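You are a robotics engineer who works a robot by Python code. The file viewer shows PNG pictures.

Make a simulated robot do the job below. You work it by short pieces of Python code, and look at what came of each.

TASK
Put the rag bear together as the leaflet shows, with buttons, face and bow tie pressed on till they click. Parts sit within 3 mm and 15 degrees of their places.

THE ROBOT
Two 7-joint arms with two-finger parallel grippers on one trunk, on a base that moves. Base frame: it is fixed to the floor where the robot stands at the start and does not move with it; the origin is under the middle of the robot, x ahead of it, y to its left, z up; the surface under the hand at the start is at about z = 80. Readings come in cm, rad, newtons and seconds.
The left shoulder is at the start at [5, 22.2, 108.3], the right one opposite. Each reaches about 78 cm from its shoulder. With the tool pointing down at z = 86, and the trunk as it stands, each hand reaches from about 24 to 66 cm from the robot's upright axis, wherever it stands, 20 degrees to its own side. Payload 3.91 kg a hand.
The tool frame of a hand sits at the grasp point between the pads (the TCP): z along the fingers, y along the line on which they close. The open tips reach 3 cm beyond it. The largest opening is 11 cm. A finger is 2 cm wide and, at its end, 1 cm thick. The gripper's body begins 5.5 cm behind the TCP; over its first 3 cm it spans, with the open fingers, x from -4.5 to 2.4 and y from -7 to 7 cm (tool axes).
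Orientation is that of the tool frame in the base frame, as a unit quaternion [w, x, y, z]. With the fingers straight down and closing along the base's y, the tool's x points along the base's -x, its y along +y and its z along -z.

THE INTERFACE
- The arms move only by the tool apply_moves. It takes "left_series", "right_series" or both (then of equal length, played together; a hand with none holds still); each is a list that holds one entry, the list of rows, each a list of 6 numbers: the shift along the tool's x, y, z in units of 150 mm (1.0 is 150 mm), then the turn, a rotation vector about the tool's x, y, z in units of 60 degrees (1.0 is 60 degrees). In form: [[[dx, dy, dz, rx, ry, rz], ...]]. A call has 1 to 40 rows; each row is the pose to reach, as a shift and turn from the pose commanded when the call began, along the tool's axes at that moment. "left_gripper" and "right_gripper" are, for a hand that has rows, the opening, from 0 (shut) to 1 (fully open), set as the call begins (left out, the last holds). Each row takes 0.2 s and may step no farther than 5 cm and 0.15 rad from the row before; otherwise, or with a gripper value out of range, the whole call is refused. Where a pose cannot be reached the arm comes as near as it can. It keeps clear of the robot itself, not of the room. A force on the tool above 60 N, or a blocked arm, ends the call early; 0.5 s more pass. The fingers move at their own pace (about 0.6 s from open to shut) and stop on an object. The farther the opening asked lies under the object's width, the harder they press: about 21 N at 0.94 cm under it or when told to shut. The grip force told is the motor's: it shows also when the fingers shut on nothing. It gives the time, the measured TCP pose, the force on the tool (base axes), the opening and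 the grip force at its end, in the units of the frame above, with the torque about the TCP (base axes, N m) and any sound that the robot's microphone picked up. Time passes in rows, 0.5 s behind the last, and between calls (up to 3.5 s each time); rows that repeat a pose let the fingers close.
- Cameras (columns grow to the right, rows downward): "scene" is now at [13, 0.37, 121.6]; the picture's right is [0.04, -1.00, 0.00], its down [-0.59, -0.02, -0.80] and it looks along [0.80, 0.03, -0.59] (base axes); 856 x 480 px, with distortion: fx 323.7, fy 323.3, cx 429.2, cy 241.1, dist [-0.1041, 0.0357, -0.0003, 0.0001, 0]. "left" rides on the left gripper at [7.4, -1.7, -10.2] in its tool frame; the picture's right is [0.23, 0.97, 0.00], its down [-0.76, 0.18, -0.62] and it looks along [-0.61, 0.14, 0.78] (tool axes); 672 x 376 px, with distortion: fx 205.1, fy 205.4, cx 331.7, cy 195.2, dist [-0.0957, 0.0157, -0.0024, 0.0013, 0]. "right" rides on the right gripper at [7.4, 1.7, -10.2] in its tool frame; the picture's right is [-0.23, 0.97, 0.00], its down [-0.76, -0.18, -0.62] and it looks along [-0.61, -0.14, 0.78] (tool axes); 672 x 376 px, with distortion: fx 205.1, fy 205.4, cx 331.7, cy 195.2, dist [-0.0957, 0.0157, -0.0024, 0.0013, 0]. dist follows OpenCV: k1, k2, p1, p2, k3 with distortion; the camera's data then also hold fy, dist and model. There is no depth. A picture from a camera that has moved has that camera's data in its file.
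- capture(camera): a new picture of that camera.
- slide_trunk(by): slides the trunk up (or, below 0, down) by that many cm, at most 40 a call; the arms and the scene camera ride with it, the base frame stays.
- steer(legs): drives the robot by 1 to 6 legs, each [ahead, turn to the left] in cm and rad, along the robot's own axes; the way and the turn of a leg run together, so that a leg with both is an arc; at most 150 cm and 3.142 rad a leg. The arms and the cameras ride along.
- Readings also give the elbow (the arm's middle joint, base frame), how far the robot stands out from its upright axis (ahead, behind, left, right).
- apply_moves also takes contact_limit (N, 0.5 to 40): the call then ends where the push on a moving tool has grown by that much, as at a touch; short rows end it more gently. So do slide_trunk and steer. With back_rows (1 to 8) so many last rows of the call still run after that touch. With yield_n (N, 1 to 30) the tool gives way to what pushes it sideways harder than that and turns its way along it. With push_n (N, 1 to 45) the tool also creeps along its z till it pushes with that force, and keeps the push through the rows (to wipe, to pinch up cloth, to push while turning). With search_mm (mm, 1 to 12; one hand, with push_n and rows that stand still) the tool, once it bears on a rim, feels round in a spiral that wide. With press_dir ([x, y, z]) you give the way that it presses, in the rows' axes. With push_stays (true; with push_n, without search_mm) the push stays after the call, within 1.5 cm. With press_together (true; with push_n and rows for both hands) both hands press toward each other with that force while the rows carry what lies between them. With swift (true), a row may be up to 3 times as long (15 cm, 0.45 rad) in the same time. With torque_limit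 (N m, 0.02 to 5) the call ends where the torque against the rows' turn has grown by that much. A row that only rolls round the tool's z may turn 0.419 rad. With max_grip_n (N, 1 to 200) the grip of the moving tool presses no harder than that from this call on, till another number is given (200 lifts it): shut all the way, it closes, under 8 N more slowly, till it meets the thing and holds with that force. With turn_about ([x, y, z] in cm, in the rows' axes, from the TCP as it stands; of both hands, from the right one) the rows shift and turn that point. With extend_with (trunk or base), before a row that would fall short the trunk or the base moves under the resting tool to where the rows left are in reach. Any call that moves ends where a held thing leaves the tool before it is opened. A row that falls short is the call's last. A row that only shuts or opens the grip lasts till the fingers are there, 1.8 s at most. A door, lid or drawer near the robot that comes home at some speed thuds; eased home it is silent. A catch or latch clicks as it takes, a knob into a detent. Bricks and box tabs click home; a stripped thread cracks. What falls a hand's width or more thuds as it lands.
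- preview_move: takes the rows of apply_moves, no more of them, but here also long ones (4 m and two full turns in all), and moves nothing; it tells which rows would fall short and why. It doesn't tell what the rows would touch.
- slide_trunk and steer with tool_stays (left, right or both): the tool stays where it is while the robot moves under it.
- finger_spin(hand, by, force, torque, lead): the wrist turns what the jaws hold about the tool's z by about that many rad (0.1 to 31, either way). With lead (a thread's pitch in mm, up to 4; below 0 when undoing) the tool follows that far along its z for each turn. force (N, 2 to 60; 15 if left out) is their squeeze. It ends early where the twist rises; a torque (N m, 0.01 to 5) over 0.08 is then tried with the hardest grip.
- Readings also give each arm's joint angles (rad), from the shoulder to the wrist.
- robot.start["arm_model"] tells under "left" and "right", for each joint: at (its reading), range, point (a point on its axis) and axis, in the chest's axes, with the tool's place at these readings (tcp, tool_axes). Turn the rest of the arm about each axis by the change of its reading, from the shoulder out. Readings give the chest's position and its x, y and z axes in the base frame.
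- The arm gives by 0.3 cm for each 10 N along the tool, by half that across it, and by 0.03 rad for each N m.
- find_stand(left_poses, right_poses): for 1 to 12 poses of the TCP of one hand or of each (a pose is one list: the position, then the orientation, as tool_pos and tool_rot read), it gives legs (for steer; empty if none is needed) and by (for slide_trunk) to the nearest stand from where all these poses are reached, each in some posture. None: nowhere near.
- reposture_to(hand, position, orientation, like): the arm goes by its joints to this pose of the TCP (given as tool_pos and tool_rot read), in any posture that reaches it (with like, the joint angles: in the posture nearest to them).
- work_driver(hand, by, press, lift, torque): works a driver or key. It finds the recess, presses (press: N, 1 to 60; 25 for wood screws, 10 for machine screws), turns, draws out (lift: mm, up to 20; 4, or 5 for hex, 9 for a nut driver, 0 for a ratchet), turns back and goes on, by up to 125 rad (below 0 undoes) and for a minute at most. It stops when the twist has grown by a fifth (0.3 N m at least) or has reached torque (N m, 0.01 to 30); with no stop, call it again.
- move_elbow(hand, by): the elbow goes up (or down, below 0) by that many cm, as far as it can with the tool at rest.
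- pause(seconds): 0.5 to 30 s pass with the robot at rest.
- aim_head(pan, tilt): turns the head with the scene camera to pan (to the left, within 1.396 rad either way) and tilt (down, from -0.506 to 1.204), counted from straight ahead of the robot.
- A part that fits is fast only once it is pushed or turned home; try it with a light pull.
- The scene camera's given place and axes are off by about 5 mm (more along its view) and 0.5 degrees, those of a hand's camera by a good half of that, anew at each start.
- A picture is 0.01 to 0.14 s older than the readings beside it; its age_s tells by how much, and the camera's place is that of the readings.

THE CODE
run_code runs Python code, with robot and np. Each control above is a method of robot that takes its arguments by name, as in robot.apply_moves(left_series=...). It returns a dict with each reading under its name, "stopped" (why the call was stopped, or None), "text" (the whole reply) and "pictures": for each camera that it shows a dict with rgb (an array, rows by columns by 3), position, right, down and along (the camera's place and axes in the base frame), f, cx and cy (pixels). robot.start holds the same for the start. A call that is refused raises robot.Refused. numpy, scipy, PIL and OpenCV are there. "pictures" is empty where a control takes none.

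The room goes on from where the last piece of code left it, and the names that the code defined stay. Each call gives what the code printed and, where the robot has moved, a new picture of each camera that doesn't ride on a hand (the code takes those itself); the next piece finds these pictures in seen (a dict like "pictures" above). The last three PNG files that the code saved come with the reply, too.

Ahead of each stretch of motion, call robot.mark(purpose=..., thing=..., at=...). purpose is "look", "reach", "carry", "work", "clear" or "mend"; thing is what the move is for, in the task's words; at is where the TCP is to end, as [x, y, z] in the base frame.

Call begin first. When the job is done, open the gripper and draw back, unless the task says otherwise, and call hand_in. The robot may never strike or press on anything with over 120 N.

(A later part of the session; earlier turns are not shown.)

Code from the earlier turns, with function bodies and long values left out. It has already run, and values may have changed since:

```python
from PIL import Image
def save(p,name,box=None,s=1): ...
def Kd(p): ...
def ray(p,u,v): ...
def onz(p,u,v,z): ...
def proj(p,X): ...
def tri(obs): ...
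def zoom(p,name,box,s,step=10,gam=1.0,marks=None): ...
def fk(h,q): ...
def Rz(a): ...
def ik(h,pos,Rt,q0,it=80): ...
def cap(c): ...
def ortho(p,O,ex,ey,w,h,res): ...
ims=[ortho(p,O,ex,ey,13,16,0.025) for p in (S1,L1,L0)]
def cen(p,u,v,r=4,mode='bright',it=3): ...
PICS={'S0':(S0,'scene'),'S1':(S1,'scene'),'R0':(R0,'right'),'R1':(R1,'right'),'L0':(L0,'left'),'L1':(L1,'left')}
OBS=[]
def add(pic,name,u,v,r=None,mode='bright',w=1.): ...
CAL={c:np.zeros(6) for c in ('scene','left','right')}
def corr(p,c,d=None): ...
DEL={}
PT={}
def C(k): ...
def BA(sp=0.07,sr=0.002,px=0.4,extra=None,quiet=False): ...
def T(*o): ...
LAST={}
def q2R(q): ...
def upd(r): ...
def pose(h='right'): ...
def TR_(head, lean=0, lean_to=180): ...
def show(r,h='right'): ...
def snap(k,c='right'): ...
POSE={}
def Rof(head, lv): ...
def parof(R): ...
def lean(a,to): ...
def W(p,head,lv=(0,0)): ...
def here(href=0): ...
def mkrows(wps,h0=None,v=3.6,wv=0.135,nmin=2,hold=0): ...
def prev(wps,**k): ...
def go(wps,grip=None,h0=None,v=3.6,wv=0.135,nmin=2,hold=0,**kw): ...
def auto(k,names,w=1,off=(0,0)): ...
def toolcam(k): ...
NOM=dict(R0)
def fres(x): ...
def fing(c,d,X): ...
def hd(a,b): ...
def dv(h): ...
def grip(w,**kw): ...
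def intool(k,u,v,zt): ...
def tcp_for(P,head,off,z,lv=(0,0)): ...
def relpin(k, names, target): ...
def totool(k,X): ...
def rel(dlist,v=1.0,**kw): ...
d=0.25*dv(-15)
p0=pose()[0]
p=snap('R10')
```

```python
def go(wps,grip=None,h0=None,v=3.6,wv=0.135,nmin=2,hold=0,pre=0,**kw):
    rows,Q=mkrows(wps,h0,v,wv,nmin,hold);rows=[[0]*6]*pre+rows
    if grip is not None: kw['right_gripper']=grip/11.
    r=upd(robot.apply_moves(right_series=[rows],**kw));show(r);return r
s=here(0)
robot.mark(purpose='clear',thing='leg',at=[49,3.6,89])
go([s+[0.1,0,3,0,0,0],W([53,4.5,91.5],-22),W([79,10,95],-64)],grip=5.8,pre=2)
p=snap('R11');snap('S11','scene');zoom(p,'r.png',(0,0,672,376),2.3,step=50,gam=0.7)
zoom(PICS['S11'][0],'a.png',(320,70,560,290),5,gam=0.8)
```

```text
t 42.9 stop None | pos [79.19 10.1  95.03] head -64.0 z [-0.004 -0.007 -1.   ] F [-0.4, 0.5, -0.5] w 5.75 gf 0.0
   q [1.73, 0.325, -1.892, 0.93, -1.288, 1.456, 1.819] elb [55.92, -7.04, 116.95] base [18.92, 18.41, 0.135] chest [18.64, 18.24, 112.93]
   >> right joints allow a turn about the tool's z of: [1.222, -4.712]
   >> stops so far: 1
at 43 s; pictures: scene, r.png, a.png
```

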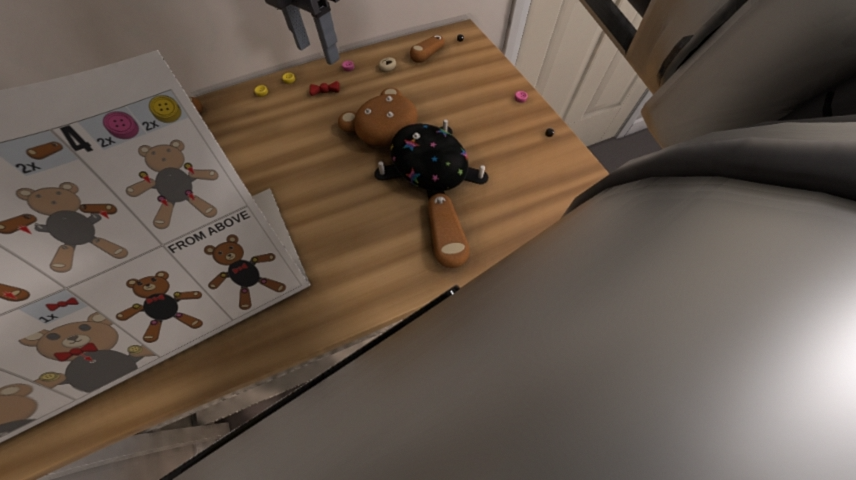

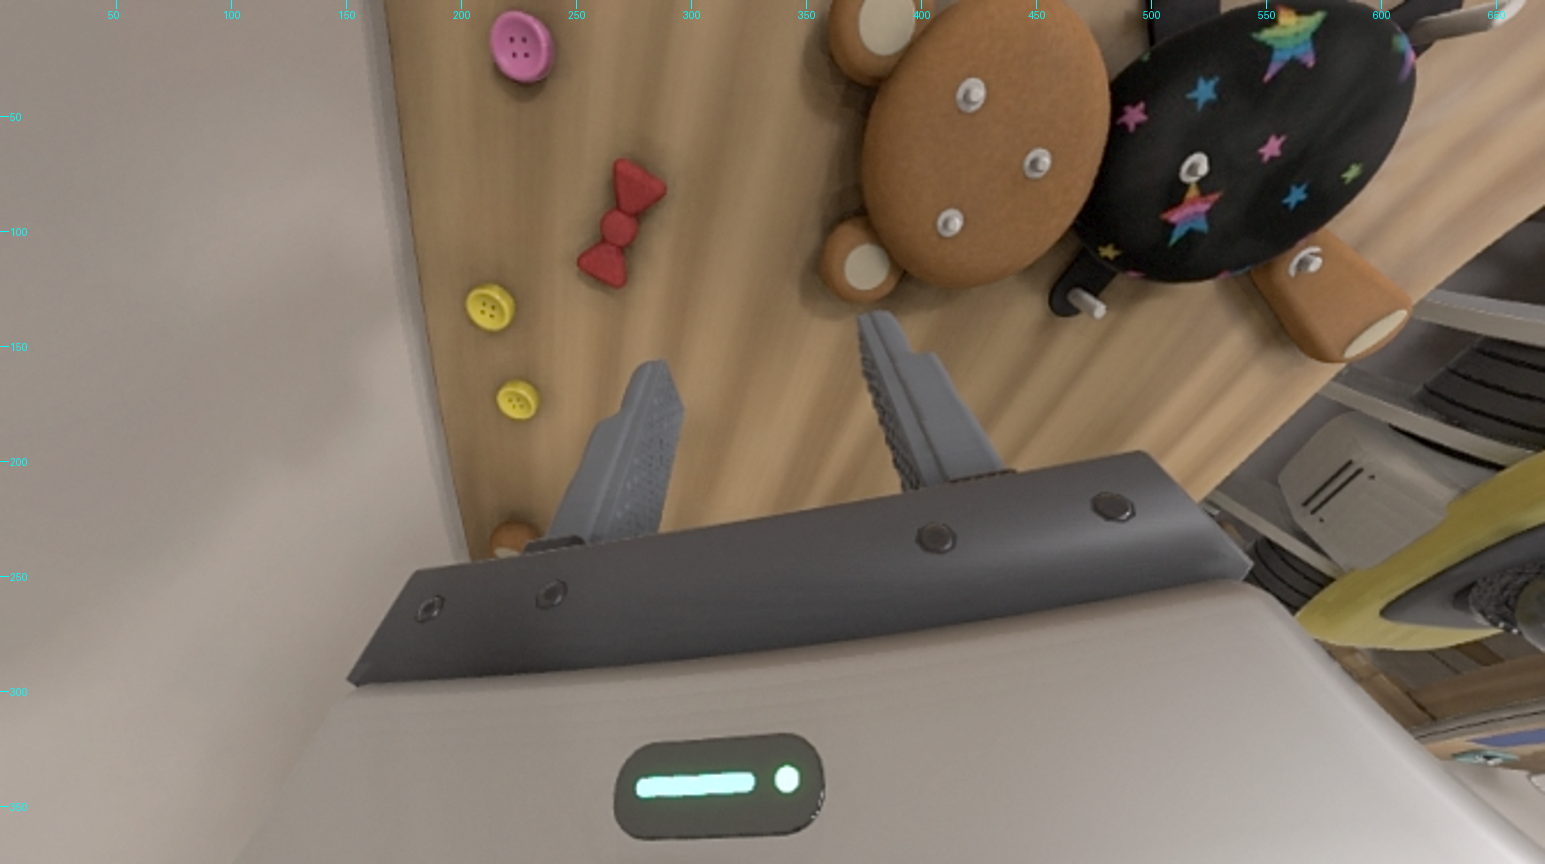

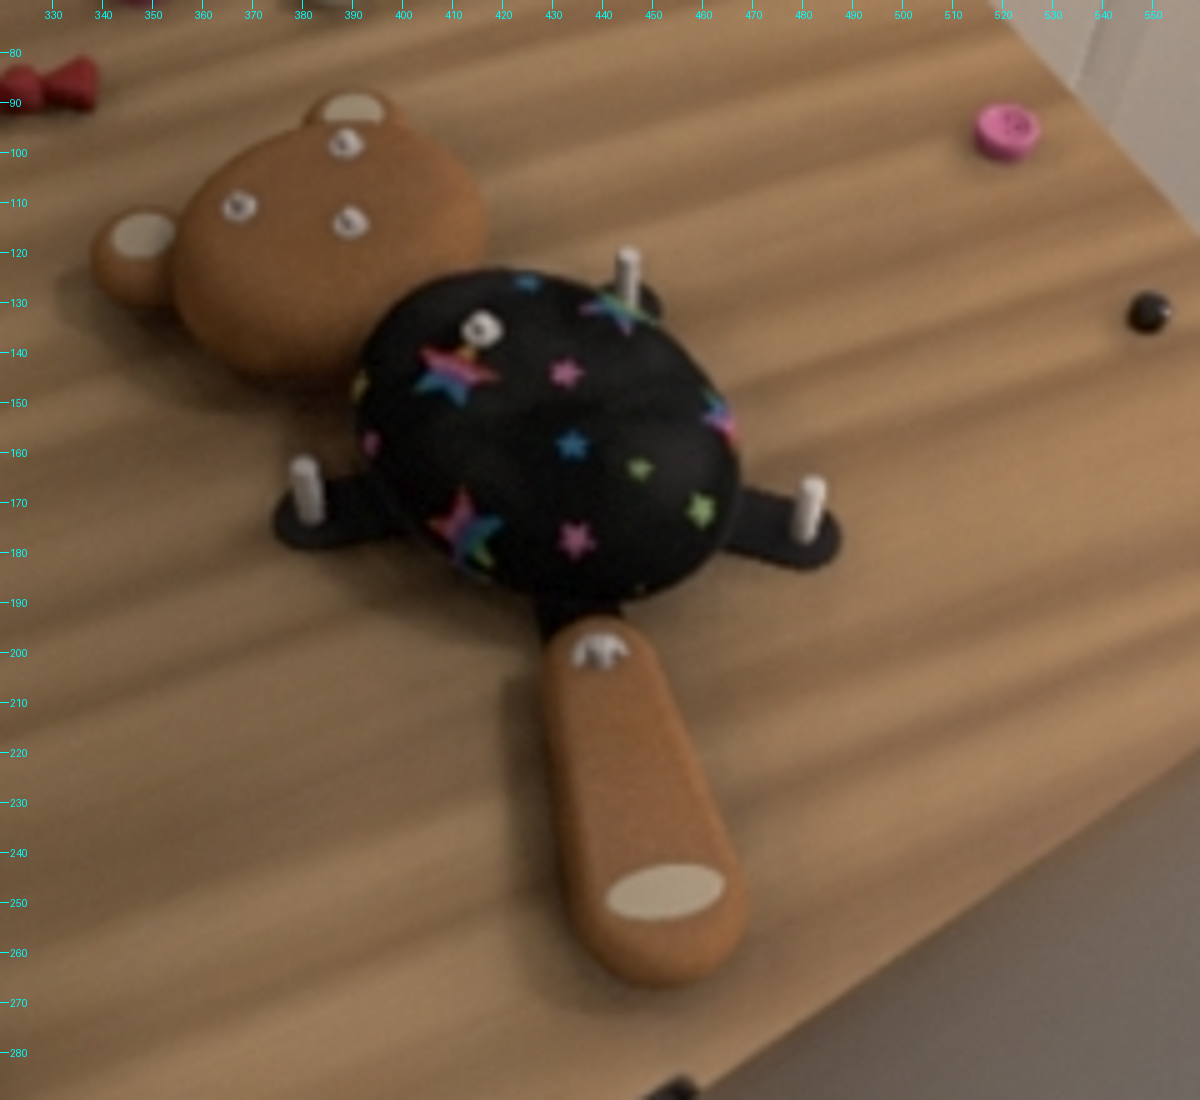

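```python
auto('S11',['sb','sp','sg','sG','sP','eye1','pink1','eye2','studB','studN','studEL','studER'])
m=auto('R11',['sb','sp','sg','st','studB','studN','studEL','studER'])
for n,(u,v) in dict(shL=(380,162),shR=(445.3,120.3),hipR=(482,166),legLp=(452.5,247.8)).items(): add('S11',n,u,v,w=.6)
zoom(PICS['R11'][0],'r.png',(400,0,672,170),5.6,gam=0.7,marks=m)
zoom(PICS['R11'][0],'a.png',(150,0,310,200),6,gam=0.7)
```

```text
sb 0.0 0.2; sp -0.0 0.2; sg 0.1 0.0; sG 0.1 0.1; sP 0.0 0.1; eye1 -0.1 -0.1; pink1 -0.1 0.2; eye2 -0.2 0.2; studB 0.0 0.2; studN -0.1 0.1; studEL -0.2 0.4; studER 0.1 0.0; 
sb -0.2 2.4; sp 0.1 2.6; sg -0.6 2.6; st 0.1 2.8; studB -0.3 2.1; studN 0.7 1.6; studEL 0.7 1.9; studER 1.1 1.7;
at 43 s; pictures: r.png, a.png
```

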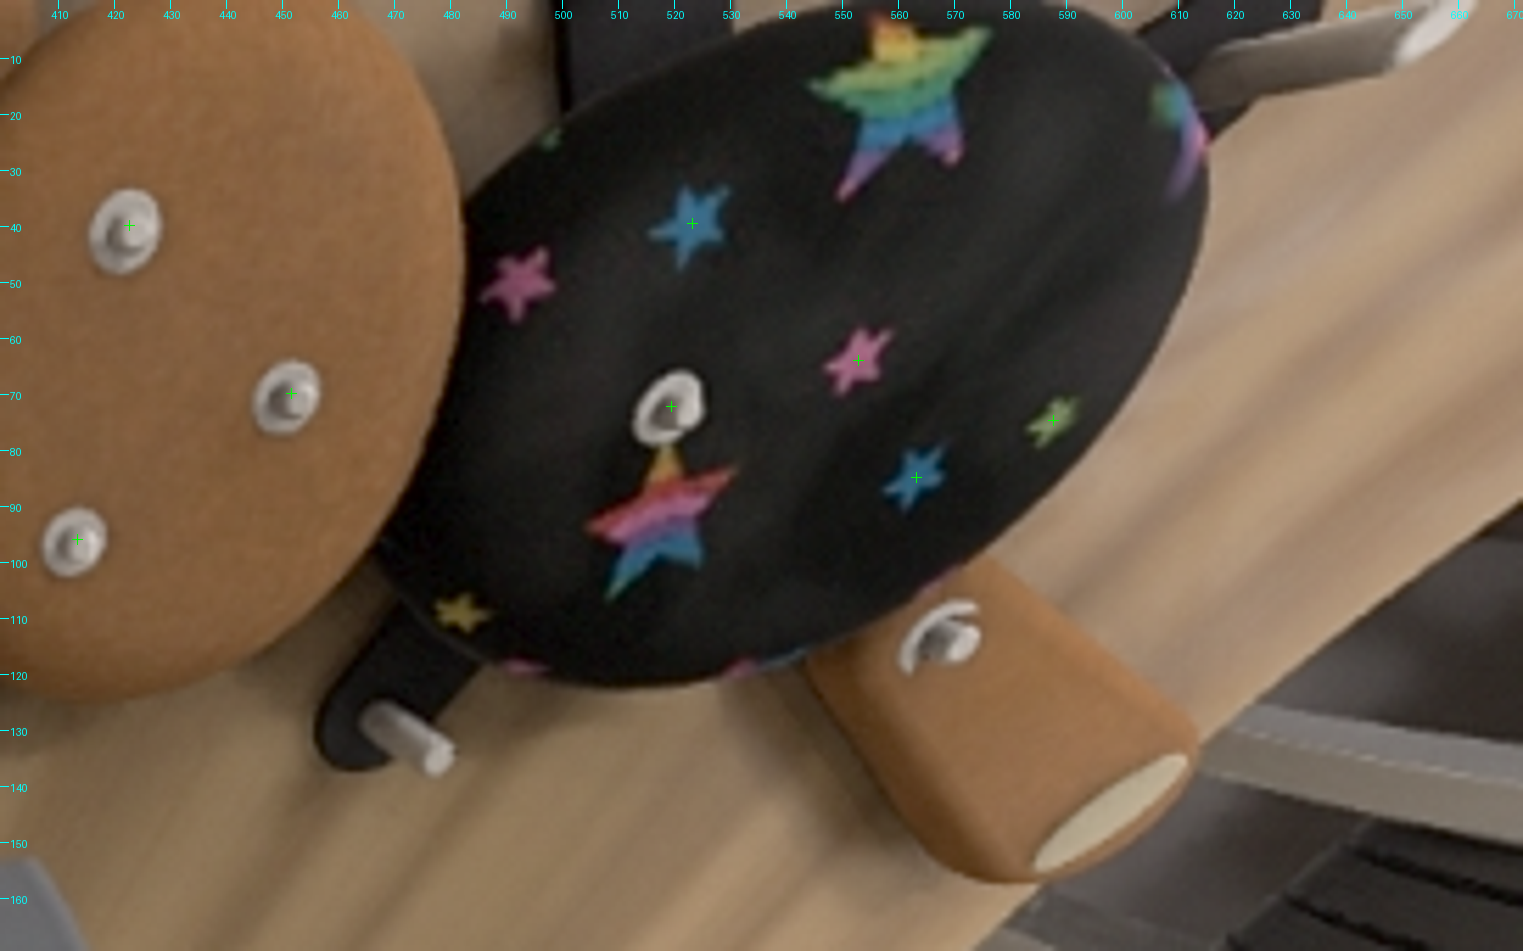

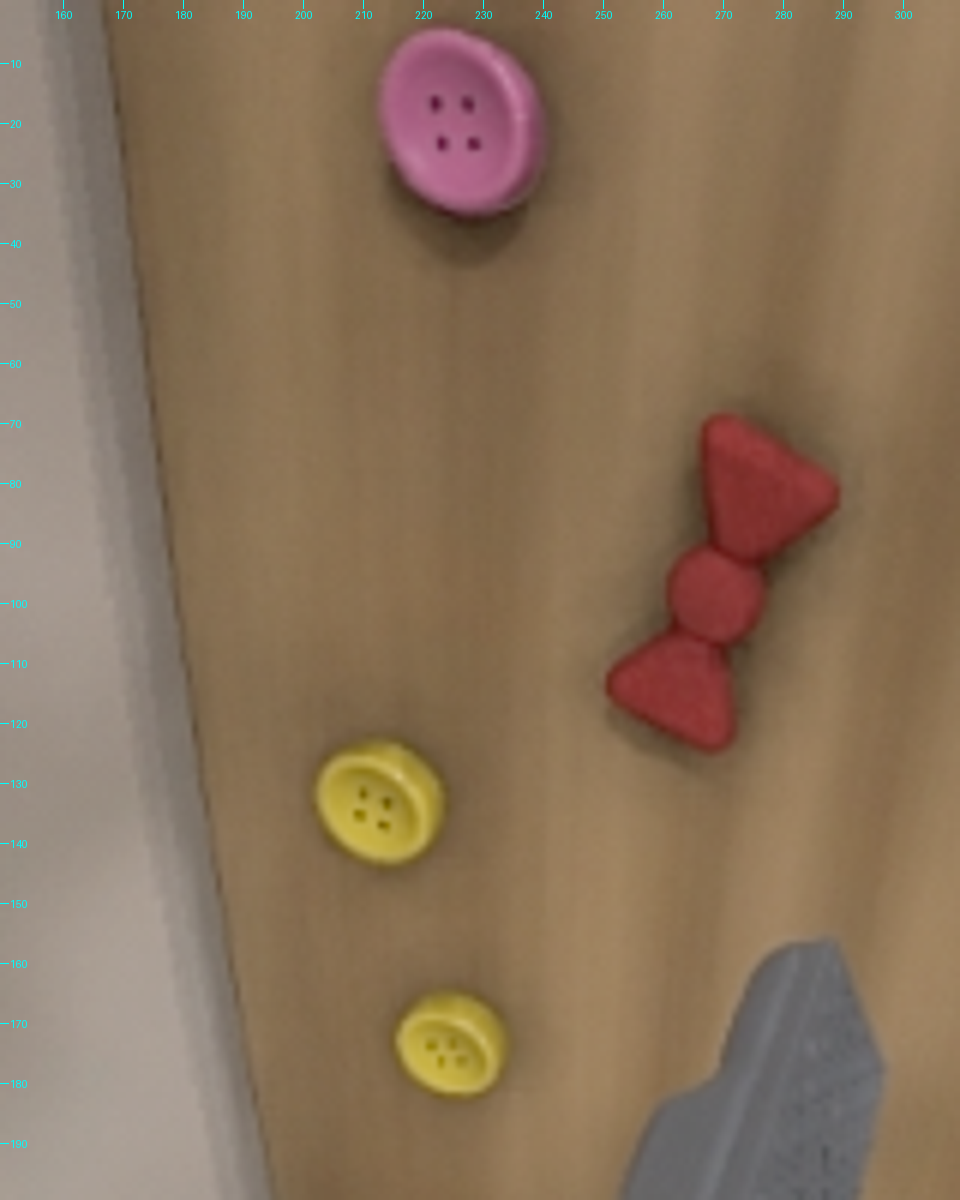

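```python
OBS[:]=[o for o in OBS if not(o[0]=='R11' and o[1].startswith('stud'))]
for n,(u,v) in dict(studER=(421.8,40.8),studN=(450.7,70.6),studEL=(412.8,96.3),studB=(518.9,72.4),shL=(477.4,134.4),hipL=(571.3,115),legLp=(598,144.4),pink2=(225.2,20),y1=(211.7,134.3),y2=(223.8,175),knot=(268.6,98.5)).items(): add('R11',n,u,v,w=.7)
BA(sp=0.12,sr=0.003,extra=fing)
for n in PT: print(n,PT[n].round(2))
print('leg heading',hd(PT['hipL'],PT['legLp']),'body',hd(PT['shL'],PT['shR'])-90,hd(PT['hipL'],PT['hipR'])-90,corr(NOM,CAL['right'])['position'])
for u,v in [(167.3,5),(176,80),(190,170),(203,243)]: print('edge',onz(C('R11'),u,v,79.85).round(2))
ims=[ortho(C(k),[70,14,80.2],[0,-1,0],[-1,0,0],26,30,0.035) for k in('R1','S11')]
Image.fromarray((255*(np.hstack(ims)/255.)**.6).astype(np.uint8)).save('a.png')
```

```text
Traceback (most recent call last):
  File "code32", line 4, in <module>
    BA(sp=0.12,sr=0.003,extra=fing)
    ~~^^^^^^^^^^^^^^^^^^^^^^^^^^^^^
  File "code9", line 71, in BA
    s=least_squares(f,x0,loss='soft_l1',f_scale=2,x_scale='jac')
  File "code9", line 69, in f
    if extra: res.append(extra(c,d,X))
                         ~~~~~^^^^^^^
  File "code19", line 9, in fing
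    def fing(c,d,X): return fres(np.r_[c['right'],3.0,s.x[7],s.x[8]])/.6
                                                      ^^^
AttributeError: 'numpy.ndarray' object has no attribute 'x'
at 43 s; pictures: none, as the robot has not moved
```

```python
def fing(c,d,X): return fres(np.r_[c['right'],3.0,0.953,0.09])/.6
BA(sp=0.12,sr=0.003,extra=fing)
for n in PT: print(n,PT[n].round(2))
print('leg heading',hd(PT['hipL'],PT['legLp']),'body',hd(PT['shL'],PT['shR'])-90,hd(PT['hipL'],PT['hipR'])-90,corr(NOM,CAL['right'])['position'])
for u,v in [(167.3,5),(176,80),(190,170),(203,243)]: print('edge',onz(C('R11'),u,v,79.85).round(2))
ims=[ortho(C(k),[70,14,80.2],[0,-1,0],[-1,0,0],26,30,0.035) for k in('R1','S11')]
Image.fromarray((255*(np.hstack(ims)/255.)**.6).astype(np.uint8)).save('a.png')
```

```text
L0 6 rms 0.14 []
L1 12 rms 0.28 [('leafFR', [-1.1, -0.5])]
R0 15 rms 0.2 []
R1 21 rms 0.22 []
R11 15 rms 0.21 []
R4 17 rms 0.24 []
R5 5 rms 0.32 []
R7 10 rms 0.14 []
R8 3 rms 0.25 []
R9 3 rms 0.27 []
S0 24 rms 0.18 []
S1 24 rms 0.21 []
S11 16 rms 0.18 []
S2 29 rms 0.26 []
S7 24 rms 0.18 []
scene [ 0.136 -0.189 -0.165  0.002 -0.     0.001]
left [-0.21  -0.03  -0.151 -0.    -0.002 -0.003]
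right [-0.07   0.328  0.356 -0.002  0.004  0.002]
corner [ 37.56 -26.43  79.61]
eye1 [ 56.76 -22.42  80.29]
eye2 [ 89.19 -22.12  80.18]
leafFR [67.33 25.61 80.16]
pink1 [ 66.83 -23.12  80.53]
sG [53.95 -2.13 83.53]
sP [54.54  1.85 83.72]
sb [57.34  0.53 84.33]
sg [55.63 -0.85 84.32]
sp [60.04 -0.59 84.34]
st [64.27 -1.35 84.23]
studB [62.84  0.96 84.37]
studEL [71.88  5.73 84.18]
studER [73.07  1.31 84.21]
studN [69.38  2.71 84.19]
armLh [94.31 41.48 81.62]
armLp [93.33 34.89 82.51]
armRh [ 89.41 -16.53  81.7 ]
armRp [ 86.63 -10.58  82.51]
hipL [51.49  2.6  82.74]
hipR [53.84 -6.11 82.7 ]
legAh [86.66 27.1  81.8 ]
legAp [78.68 28.24 82.54]
legBh [83.19 37.78 81.74]
legBp [77.57 43.63 82.52]
shL [61.68  7.85 82.7 ]
shR [65.27 -5.66 82.69]
knot [86.21 10.11 80.67]
nosetri [86.63 -3.94 81.35]
pink2 [90.78  3.5  80.87]
y1 [93.08 15.66 80.81]
y2 [92.03 21.62 80.82]
legLp [43.57  4.6  82.53]
leg heading -14.161425398735577 body 14.870239923980364 15.083895521428673 [  6.95054918   1.52280451 -10.08567258]
edge [96.88  3.27 79.85]
edge [97.21 10.17 79.85]
edge [97.63 22.58 79.85]
edge [98.65 40.28 79.85]
at 43 s; pictures: a.png
```

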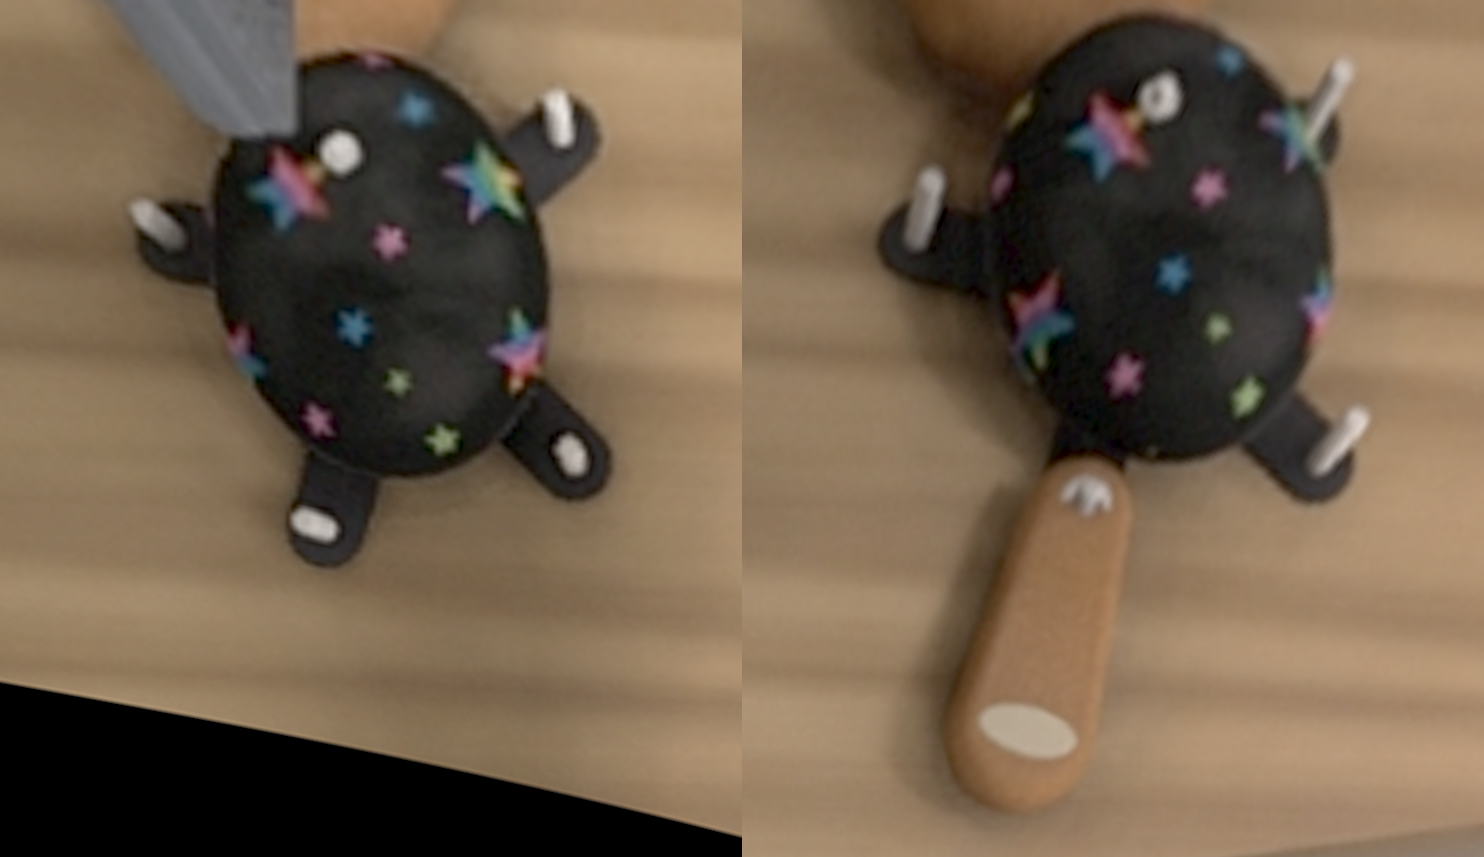

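```python
hB=hd(PT['legBh'],PT['legBp']);gB=PT['legBh']-3.3*dv(hB);gB[2]=83.15;print(hB,gB)
robot.mark(purpose='reach',thing='leg',at=gB.tolist())
r=upd(robot.steer(legs=[[0,np.radians(35)]],tool_stays='right'));show(r)
if not r['stopped']:
    r=upd(robot.steer(legs=[[0,np.radians(61)-LAST['robot x, y, heading'][2]]]));show(r)
p=snap('R12');zoom(p,'r.png',(0,0,672,376),2.3,step=50,gam=0.7,marks=proj(C('R12'),[PT[n] for n in('legBh','legBp','armLh','armLp','y1','y2')]))
```

```text
-46.15622813544185 [80.9089363  40.15991411 83.15      ]
t 48.6 stop None | pos [79.08  9.93 94.92] head -64.2 z [ 0. -0. -1.] F [0.1, -0.3, 0.0] w 5.75 gf 0.1
   q [1.96, 1.454, -1.986, 1.689, -1.529, 1.538, 2.091] elb [61.0, -12.62, 114.84] base [18.75, 18.19, 0.745] chest [18.6, 18.35, 113.56]
   >> stops so far: 1
t 50.1 stop None | pos [78.62 29.54 95.03] head -45.6 z [-0.003 -0.001 -1.   ] F [0.2, 0.4, 0.4] w 5.75 gf 0.0
   q [1.96, 1.454, -1.984, 1.688, -1.529, 1.539, 2.089] elb [68.75, 2.51, 114.79] base [18.74, 18.43, 1.074] chest [18.63, 18.33, 113.56]
   >> stops so far: 1
at 50 s; pictures: scene, r.png
```

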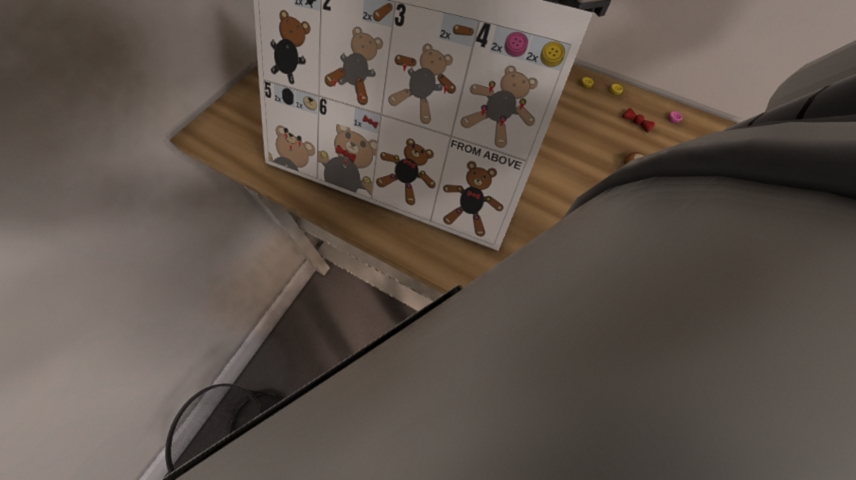

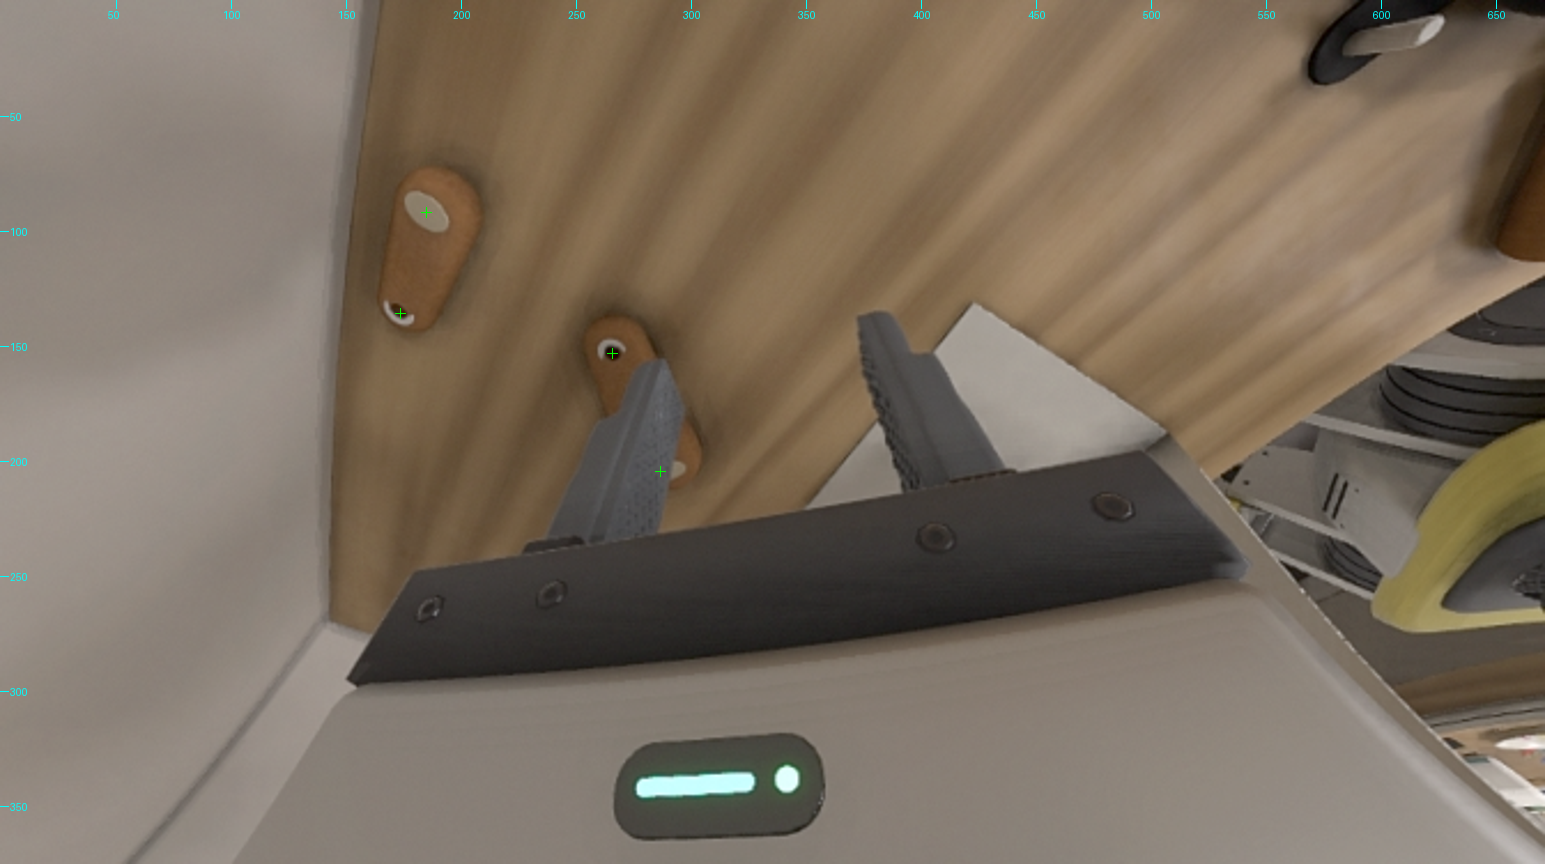

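```python
gB[2]=83.05
wp=[W(gB+[-.1,-.6,6],hB),W(gB,hB)];prev(wp)
go(wp,v=3.0)
p=snap('R13');zoom(p,'r.png',(0,0,672,376),2.3,step=50,gam=0.7,marks=proj(C('R13'),[PT[n] for n in('legBh','armLh','armLp')]))
u,v=cen(p,*proj(C('R13'),PT['legBh'])[0],11,'dark');print(u,v,intool('R13',u,v,pose()[0][2]-81.76))
```

```text
7 rows: every row is in reach
t 52.1 stop None | pos [80.65 40.37 83.09] head -46.1 z [ 0.005  0.002 -1.   ] F [0.6, -0.5, 2.8] w 5.75 gf 0.1
   q [1.574, 1.004, -2.012, 1.211, -1.408, 1.162, 2.047] elb [70.35, 15.95, 113.15] base [18.74, 18.43, 1.074] chest [18.73, 18.23, 113.92]
   >> right joints allow a turn about the tool's z of: [0.873, -5.061]
   >> stops so far: 1
316.3189658412643 120.25492601806617 [ 3.45389805 -0.1289902   1.33      ]
at 52 s; pictures: scene, r.png
```

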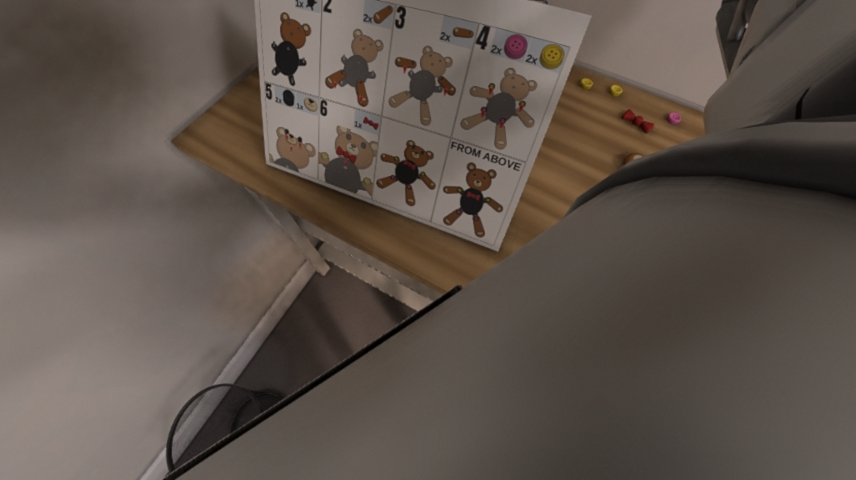

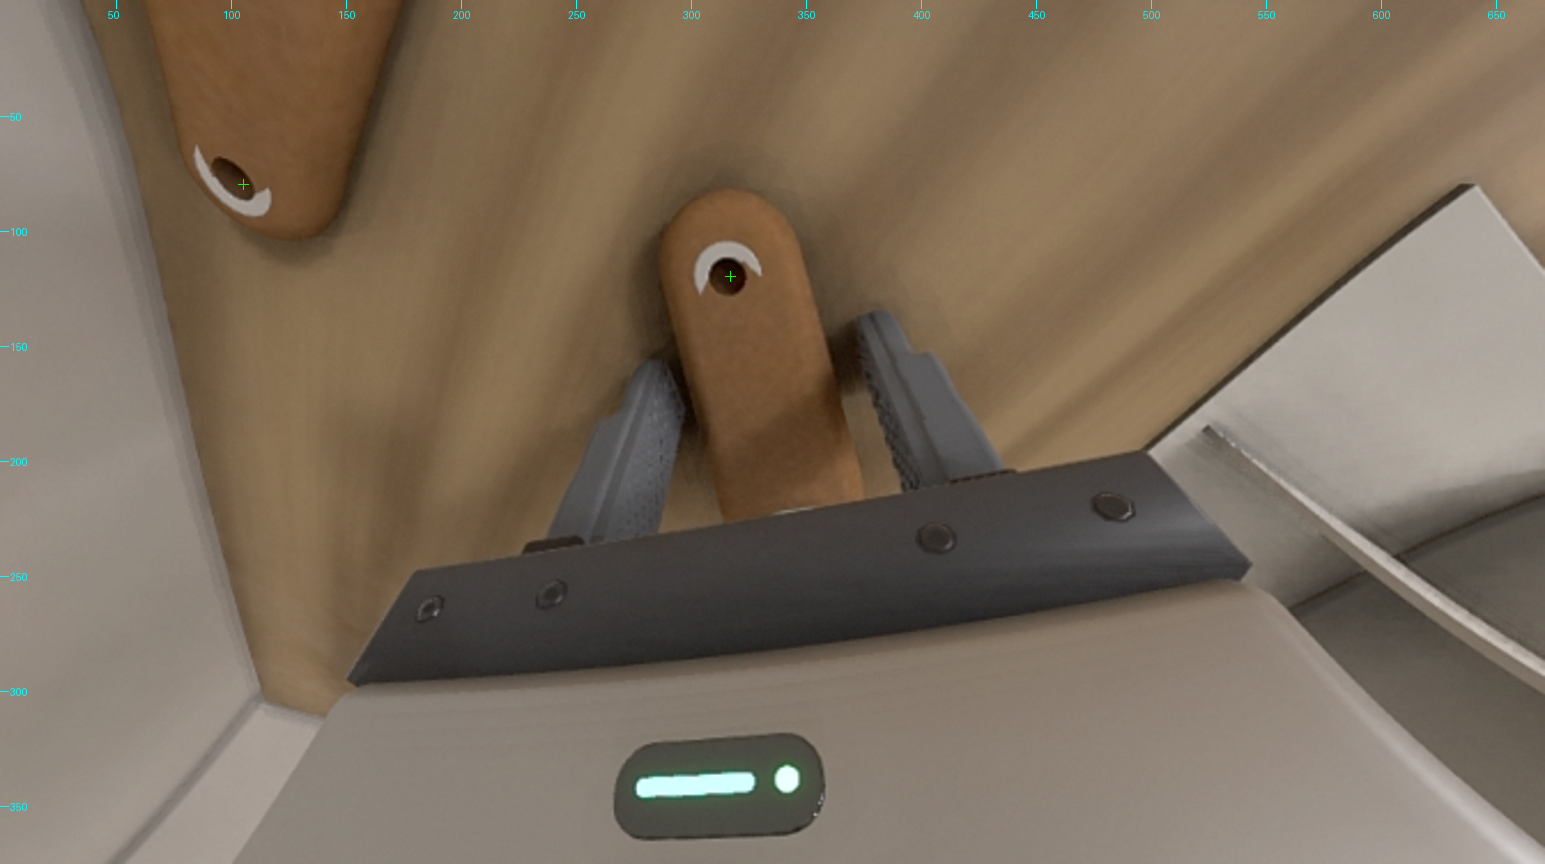

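```python
print(LAST['right_ft_force'])
add('R13','legBh',u,v);add('R13','armLh',100.8,77.3,w=.5)
add('R12','legBh',265.6,153,w=.7);add('R12','armLh',172.8,135,w=.6);add('R12','armLp',185,91.6,w=.6);add('R12','shL',621.8,12,w=.4);add('R12','leafFR',423,131.3,w=.3)
grip(0)
p=snap('R14');u,v=cen(p,318,121,11,'dark');print(u,v,intool('R14',u,v,pose()[0][2]-81.76))
if LAST['right_grip_width']>3.3:
    robot.mark(purpose='carry',thing='leg',at=[51.5,-8.4,83.2])
    go([W([80.7,40,87],-46),W([80,29,94],-5)])
    r=upd(robot.steer(legs=[[0,np.radians(-20)]]));show(r)
    if not r['stopped']:
        r=upd(robot.steer(legs=[[0,np.radians(5)-LAST['robot x, y, heading'][2]]],tool_stays='right'));show(r)
    p=snap('R15');zoom(p,'r.png',(0,0,672,376),2.3,step=50,gam=0.7)
```

```text
[0.6, -0.5, 2.8]
t 52.6 stop None | pos [80.63 40.37 83.09] head -46.0 z [ 0. -0. -1.] F [0.5, -0.9, 4.1] w 4.05 gf 20.2
   q [1.574, 1.005, -2.011, 1.208, -1.405, 1.164, 2.042] elb [70.35, 15.95, 113.15] base [18.74, 18.44, 1.074] chest [18.73, 18.23, 113.91]
   >> right joints allow a turn about the tool's z of: [0.873, -5.061]
   >> stops so far: 1
319.0472786179573 119.67469329767928 [3.44962666 0.02718865 1.33      ]
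t 54.7 stop None | pos [80.39 28.95 94.08] head -5.0 z [ 0.002 -0.    -1.   ] F [0.6, -0.7, 0.3] w 4.05 gf 20.8
   q [1.855, 1.456, -1.909, 1.621, -1.541, 1.513, 1.318] elb [68.72, 2.54, 114.39] base [18.74, 18.44, 1.074] chest [18.76, 18.24, 113.91]
   >> right joints allow a turn about the tool's z of: [1.571, -4.189]
   >> stops so far: 1
t 56.5 stop None | pos [80.49  7.66 94.08] head -24.8 z [ 0. -0. -1.] F [0.7, -0.3, -0.3] w 4.05 gf 20.9
   q [1.852, 1.456, -1.908, 1.62, -1.541, 1.511, 1.321] elb [60.63, -13.36, 114.69] base [18.6, 18.13, 0.73] chest [18.76, 18.24, 113.91]
   >> stops so far: 1
t 62.5 stop None | pos [80.5   8.25 93.9 ] head -24.5 z [-0.001 -0.004 -1.   ] F [0.1, 0.0, -0.7] w 4.05 gf 21.0
   q [1.625, 0.244, -1.778, 0.749, -1.395, 1.482, 1.012] elb [55.6, -5.95, 115.27] base [18.65, 18.72, 0.096] chest [18.69, 18.34, 114.1]
   >> stops so far: 1
at 62 s; pictures: scene, r.png
```

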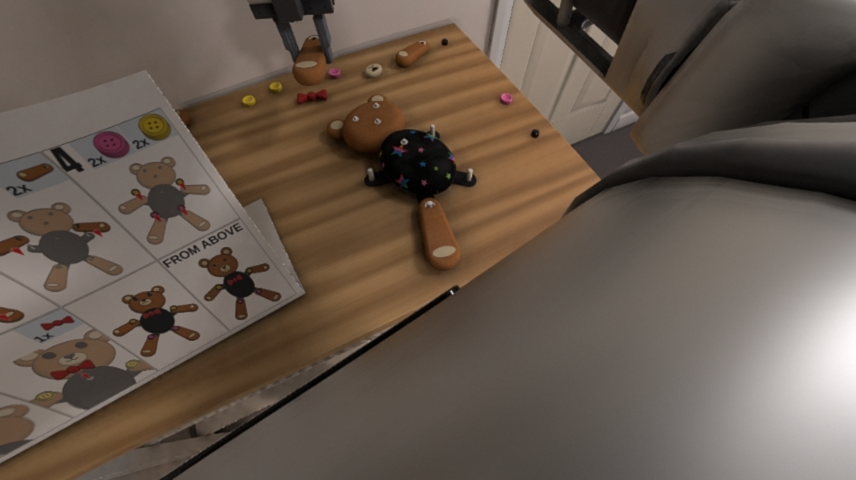

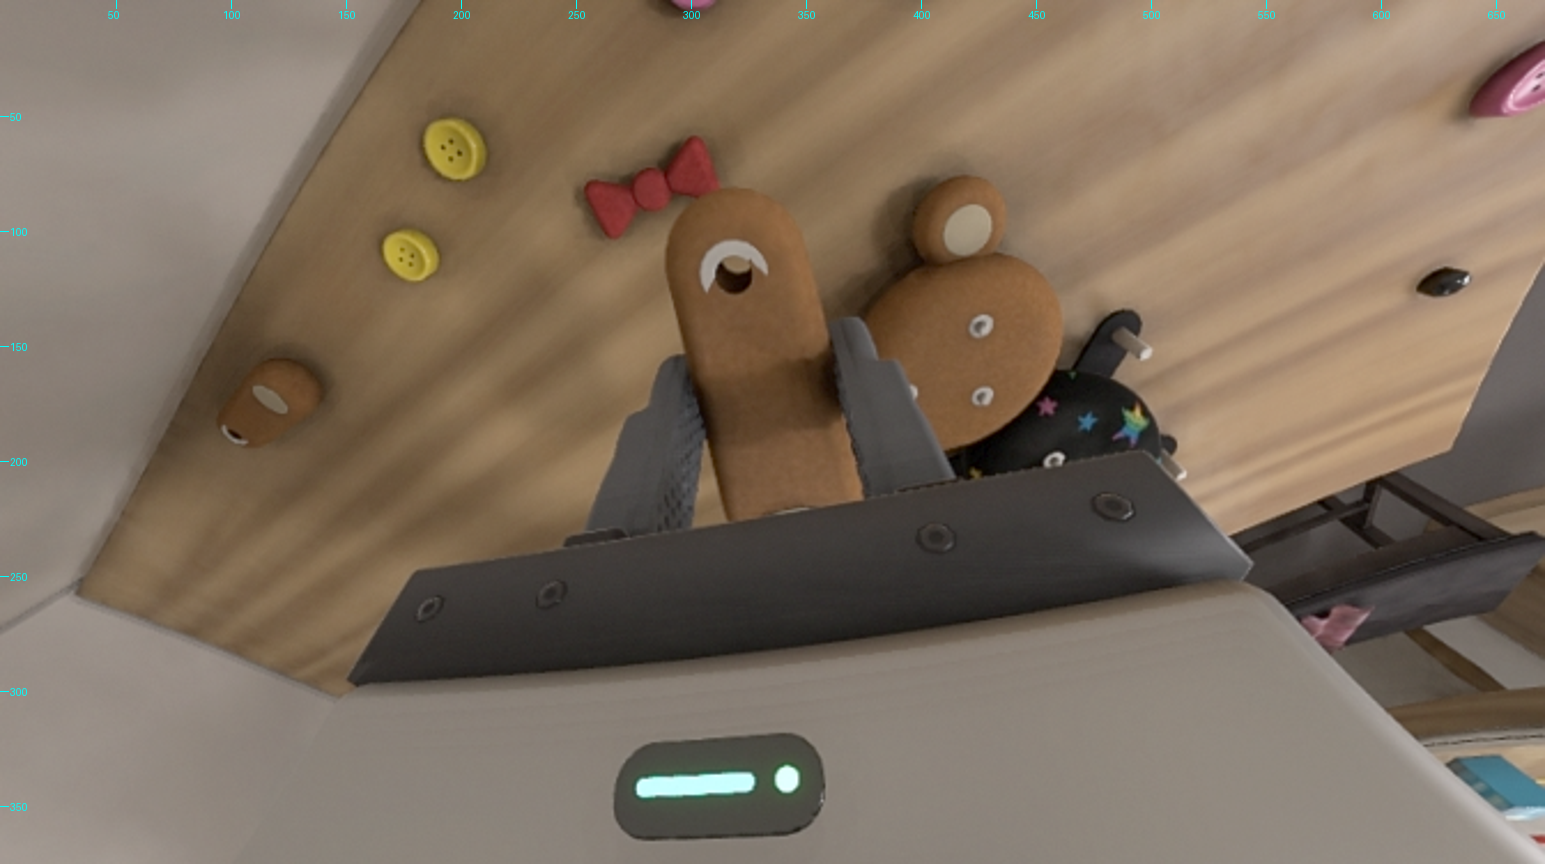

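```python
lv=lean(3,225);Rt=Rof(45,lv)
t=PT['hipR']-Rt@np.array([3.36+1.0,0.02+2.1,3.1+1.6]);print(t)
wp=[W([62,-3,93.5],20,lv/2),W(t+[0,0,2.5],45,lv),W(t,45,lv)]
prev(wp);go(wp)
p=snap('R16');zoom(p,'r.png',(230,0,440,170),6,gam=0.7,marks=proj(C('R16'),[PT[n] for n in('hipL','hipR','sb','sp','sg','sG','sP')]))
```

```text
[49.08347511 -7.86679912 87.16153654]
13 rows: every row is in reach
t 65.6 stop None | pos [49.2  -7.98 87.25] head 44.9 z [ 0.038  0.039 -0.999] F [0.0, 0.6, -1.0] w 4.05 gf 20.8
   q [1.567, 1.47, -1.927, 2.412, -1.861, 1.283, 0.29] elb [33.58, -32.15, 113.66] base [18.65, 18.72, 0.096] chest [18.79, 18.33, 114.3]
   >> right joints allow a turn about the tool's z of: [2.618, -3.316]
   >> stops so far: 1
at 66 s; pictures: scene, r.png
```

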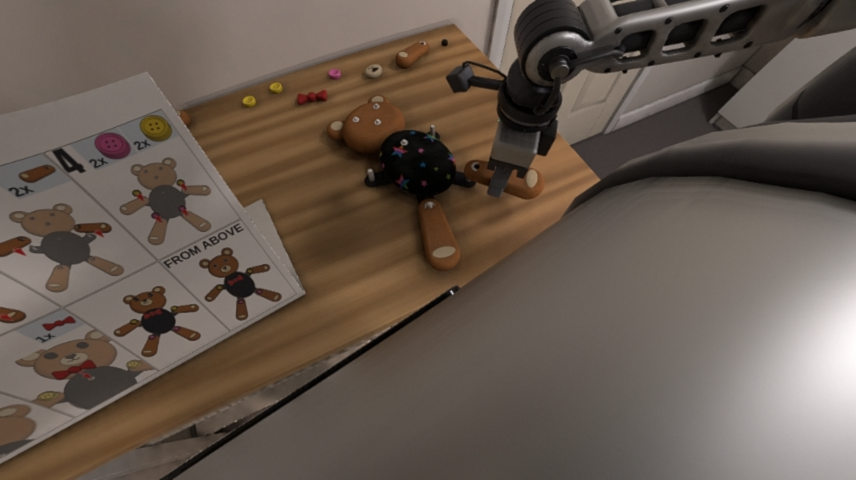

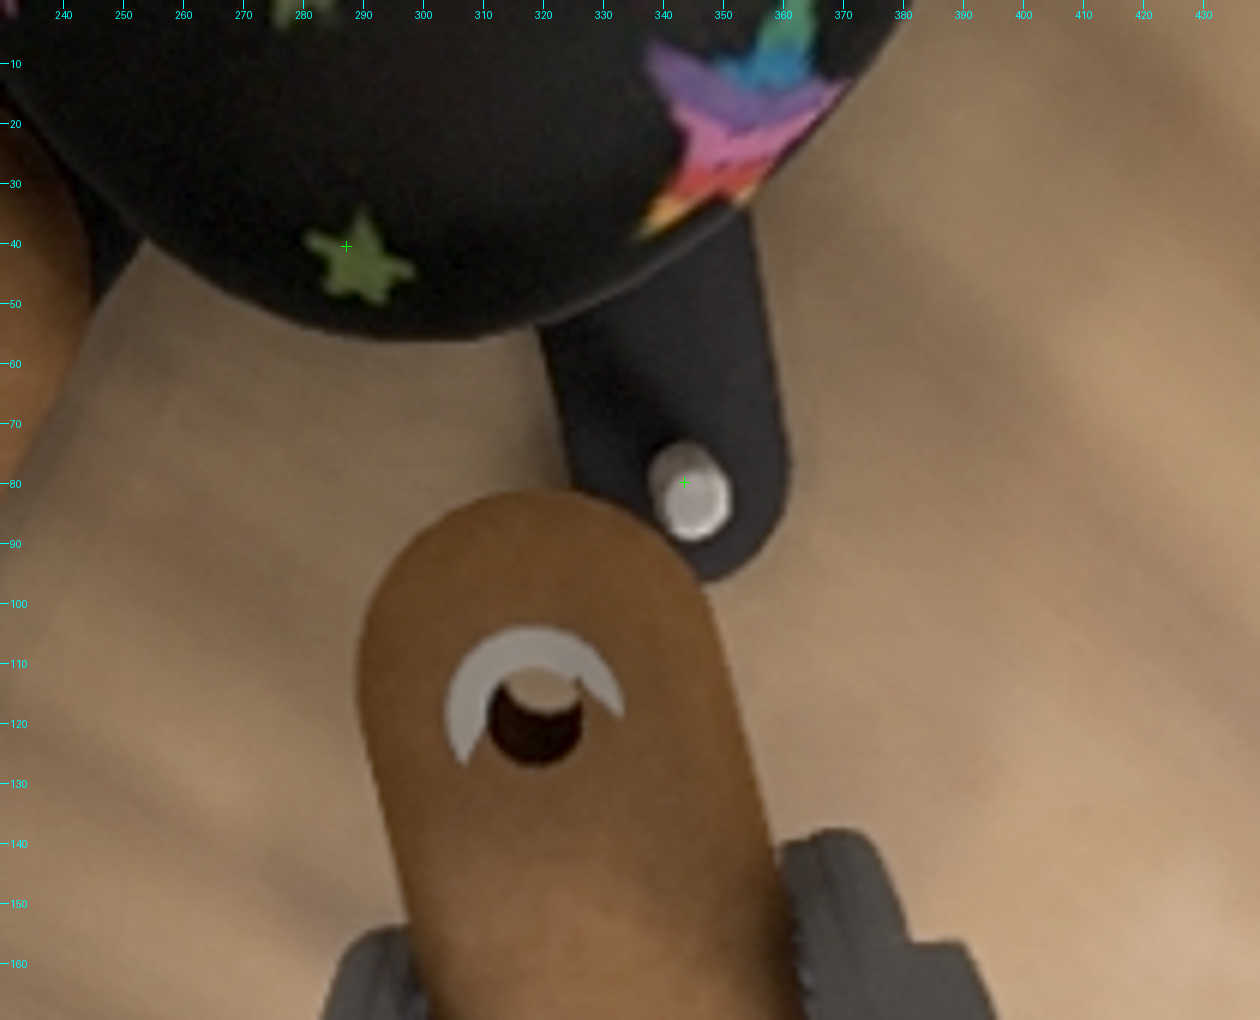

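```python
add('R16','hipR',344.9,82.4);add('R16','sG',289.2,42.8,11)
BA(sp=0.12,sr=0.003,extra=fing,quiet=True)
pt=totool('R16',PT['hipR']);pt=intool('R16',344.9,82.4,pt[2]);print(DEL['R16'].round(3),pt,PT['hipR'])
ht=intool('R16',318.6,118.9,1.25);hb=ht+[-0.09,0,1.8];print(ht,hb,intool('R16',320.2,111.2,3.05))
p,R=pose();d=R@(pt-hb);print(d)
dxy=np.r_[d[:2],0]
p0=pose()[0]
r=rel([dxy+[0,0,-.3],dxy+[0,0,-1.0],dxy+[0,0,d[2]-2.85]],v=0.45,contact_limit=3.5)
print(pose()[0]-p0)
p=snap('R17');zoom(p,'r.png',(250,0,440,200),5.5,gam=0.7)
```

```text
[ 0.051  0.12   0.02   0.001 -0.    -0.   ] [4.39853353 1.87459691 4.80211459] [53.81981088 -6.13021643 82.7307182 ]
[3.52671844 0.02525523 1.25      ] [3.43671844 0.02525523 3.05      ] [3.42568482 0.01127822 3.05      ]
[ 2.05217964 -0.56220826 -1.69927604]
t 68.1 stop stopped in row 10 (right hand): the force on the tool changed by as much as was asked; the commanded pose now lies on the row's line, as far along as the tool got | pos [50.98 -8.49 85.58] head 44.8 z [ 0.039  0.038 -0.999] F [-0.3, -1.3, 0.0] w 4.05 gf 20.7
   q [1.524, 1.421, -1.93, 2.321, -1.876, 1.232, 0.262] elb [34.72, -31.74, 113.18] base [18.65, 18.73, 0.096] chest [18.78, 18.34, 114.3]
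   >> right joints allow a turn about the tool's z of: [2.618, -3.142]
   >> stops so far: 1
   >> stopped in row 10 (right hand): the force on the tool changed by as much as was asked; the commanded pose now lies on the row's line, as far along as the tool got
[ 1.78 -0.51 -1.67]
at 68 s; pictures: scene, r.png
```

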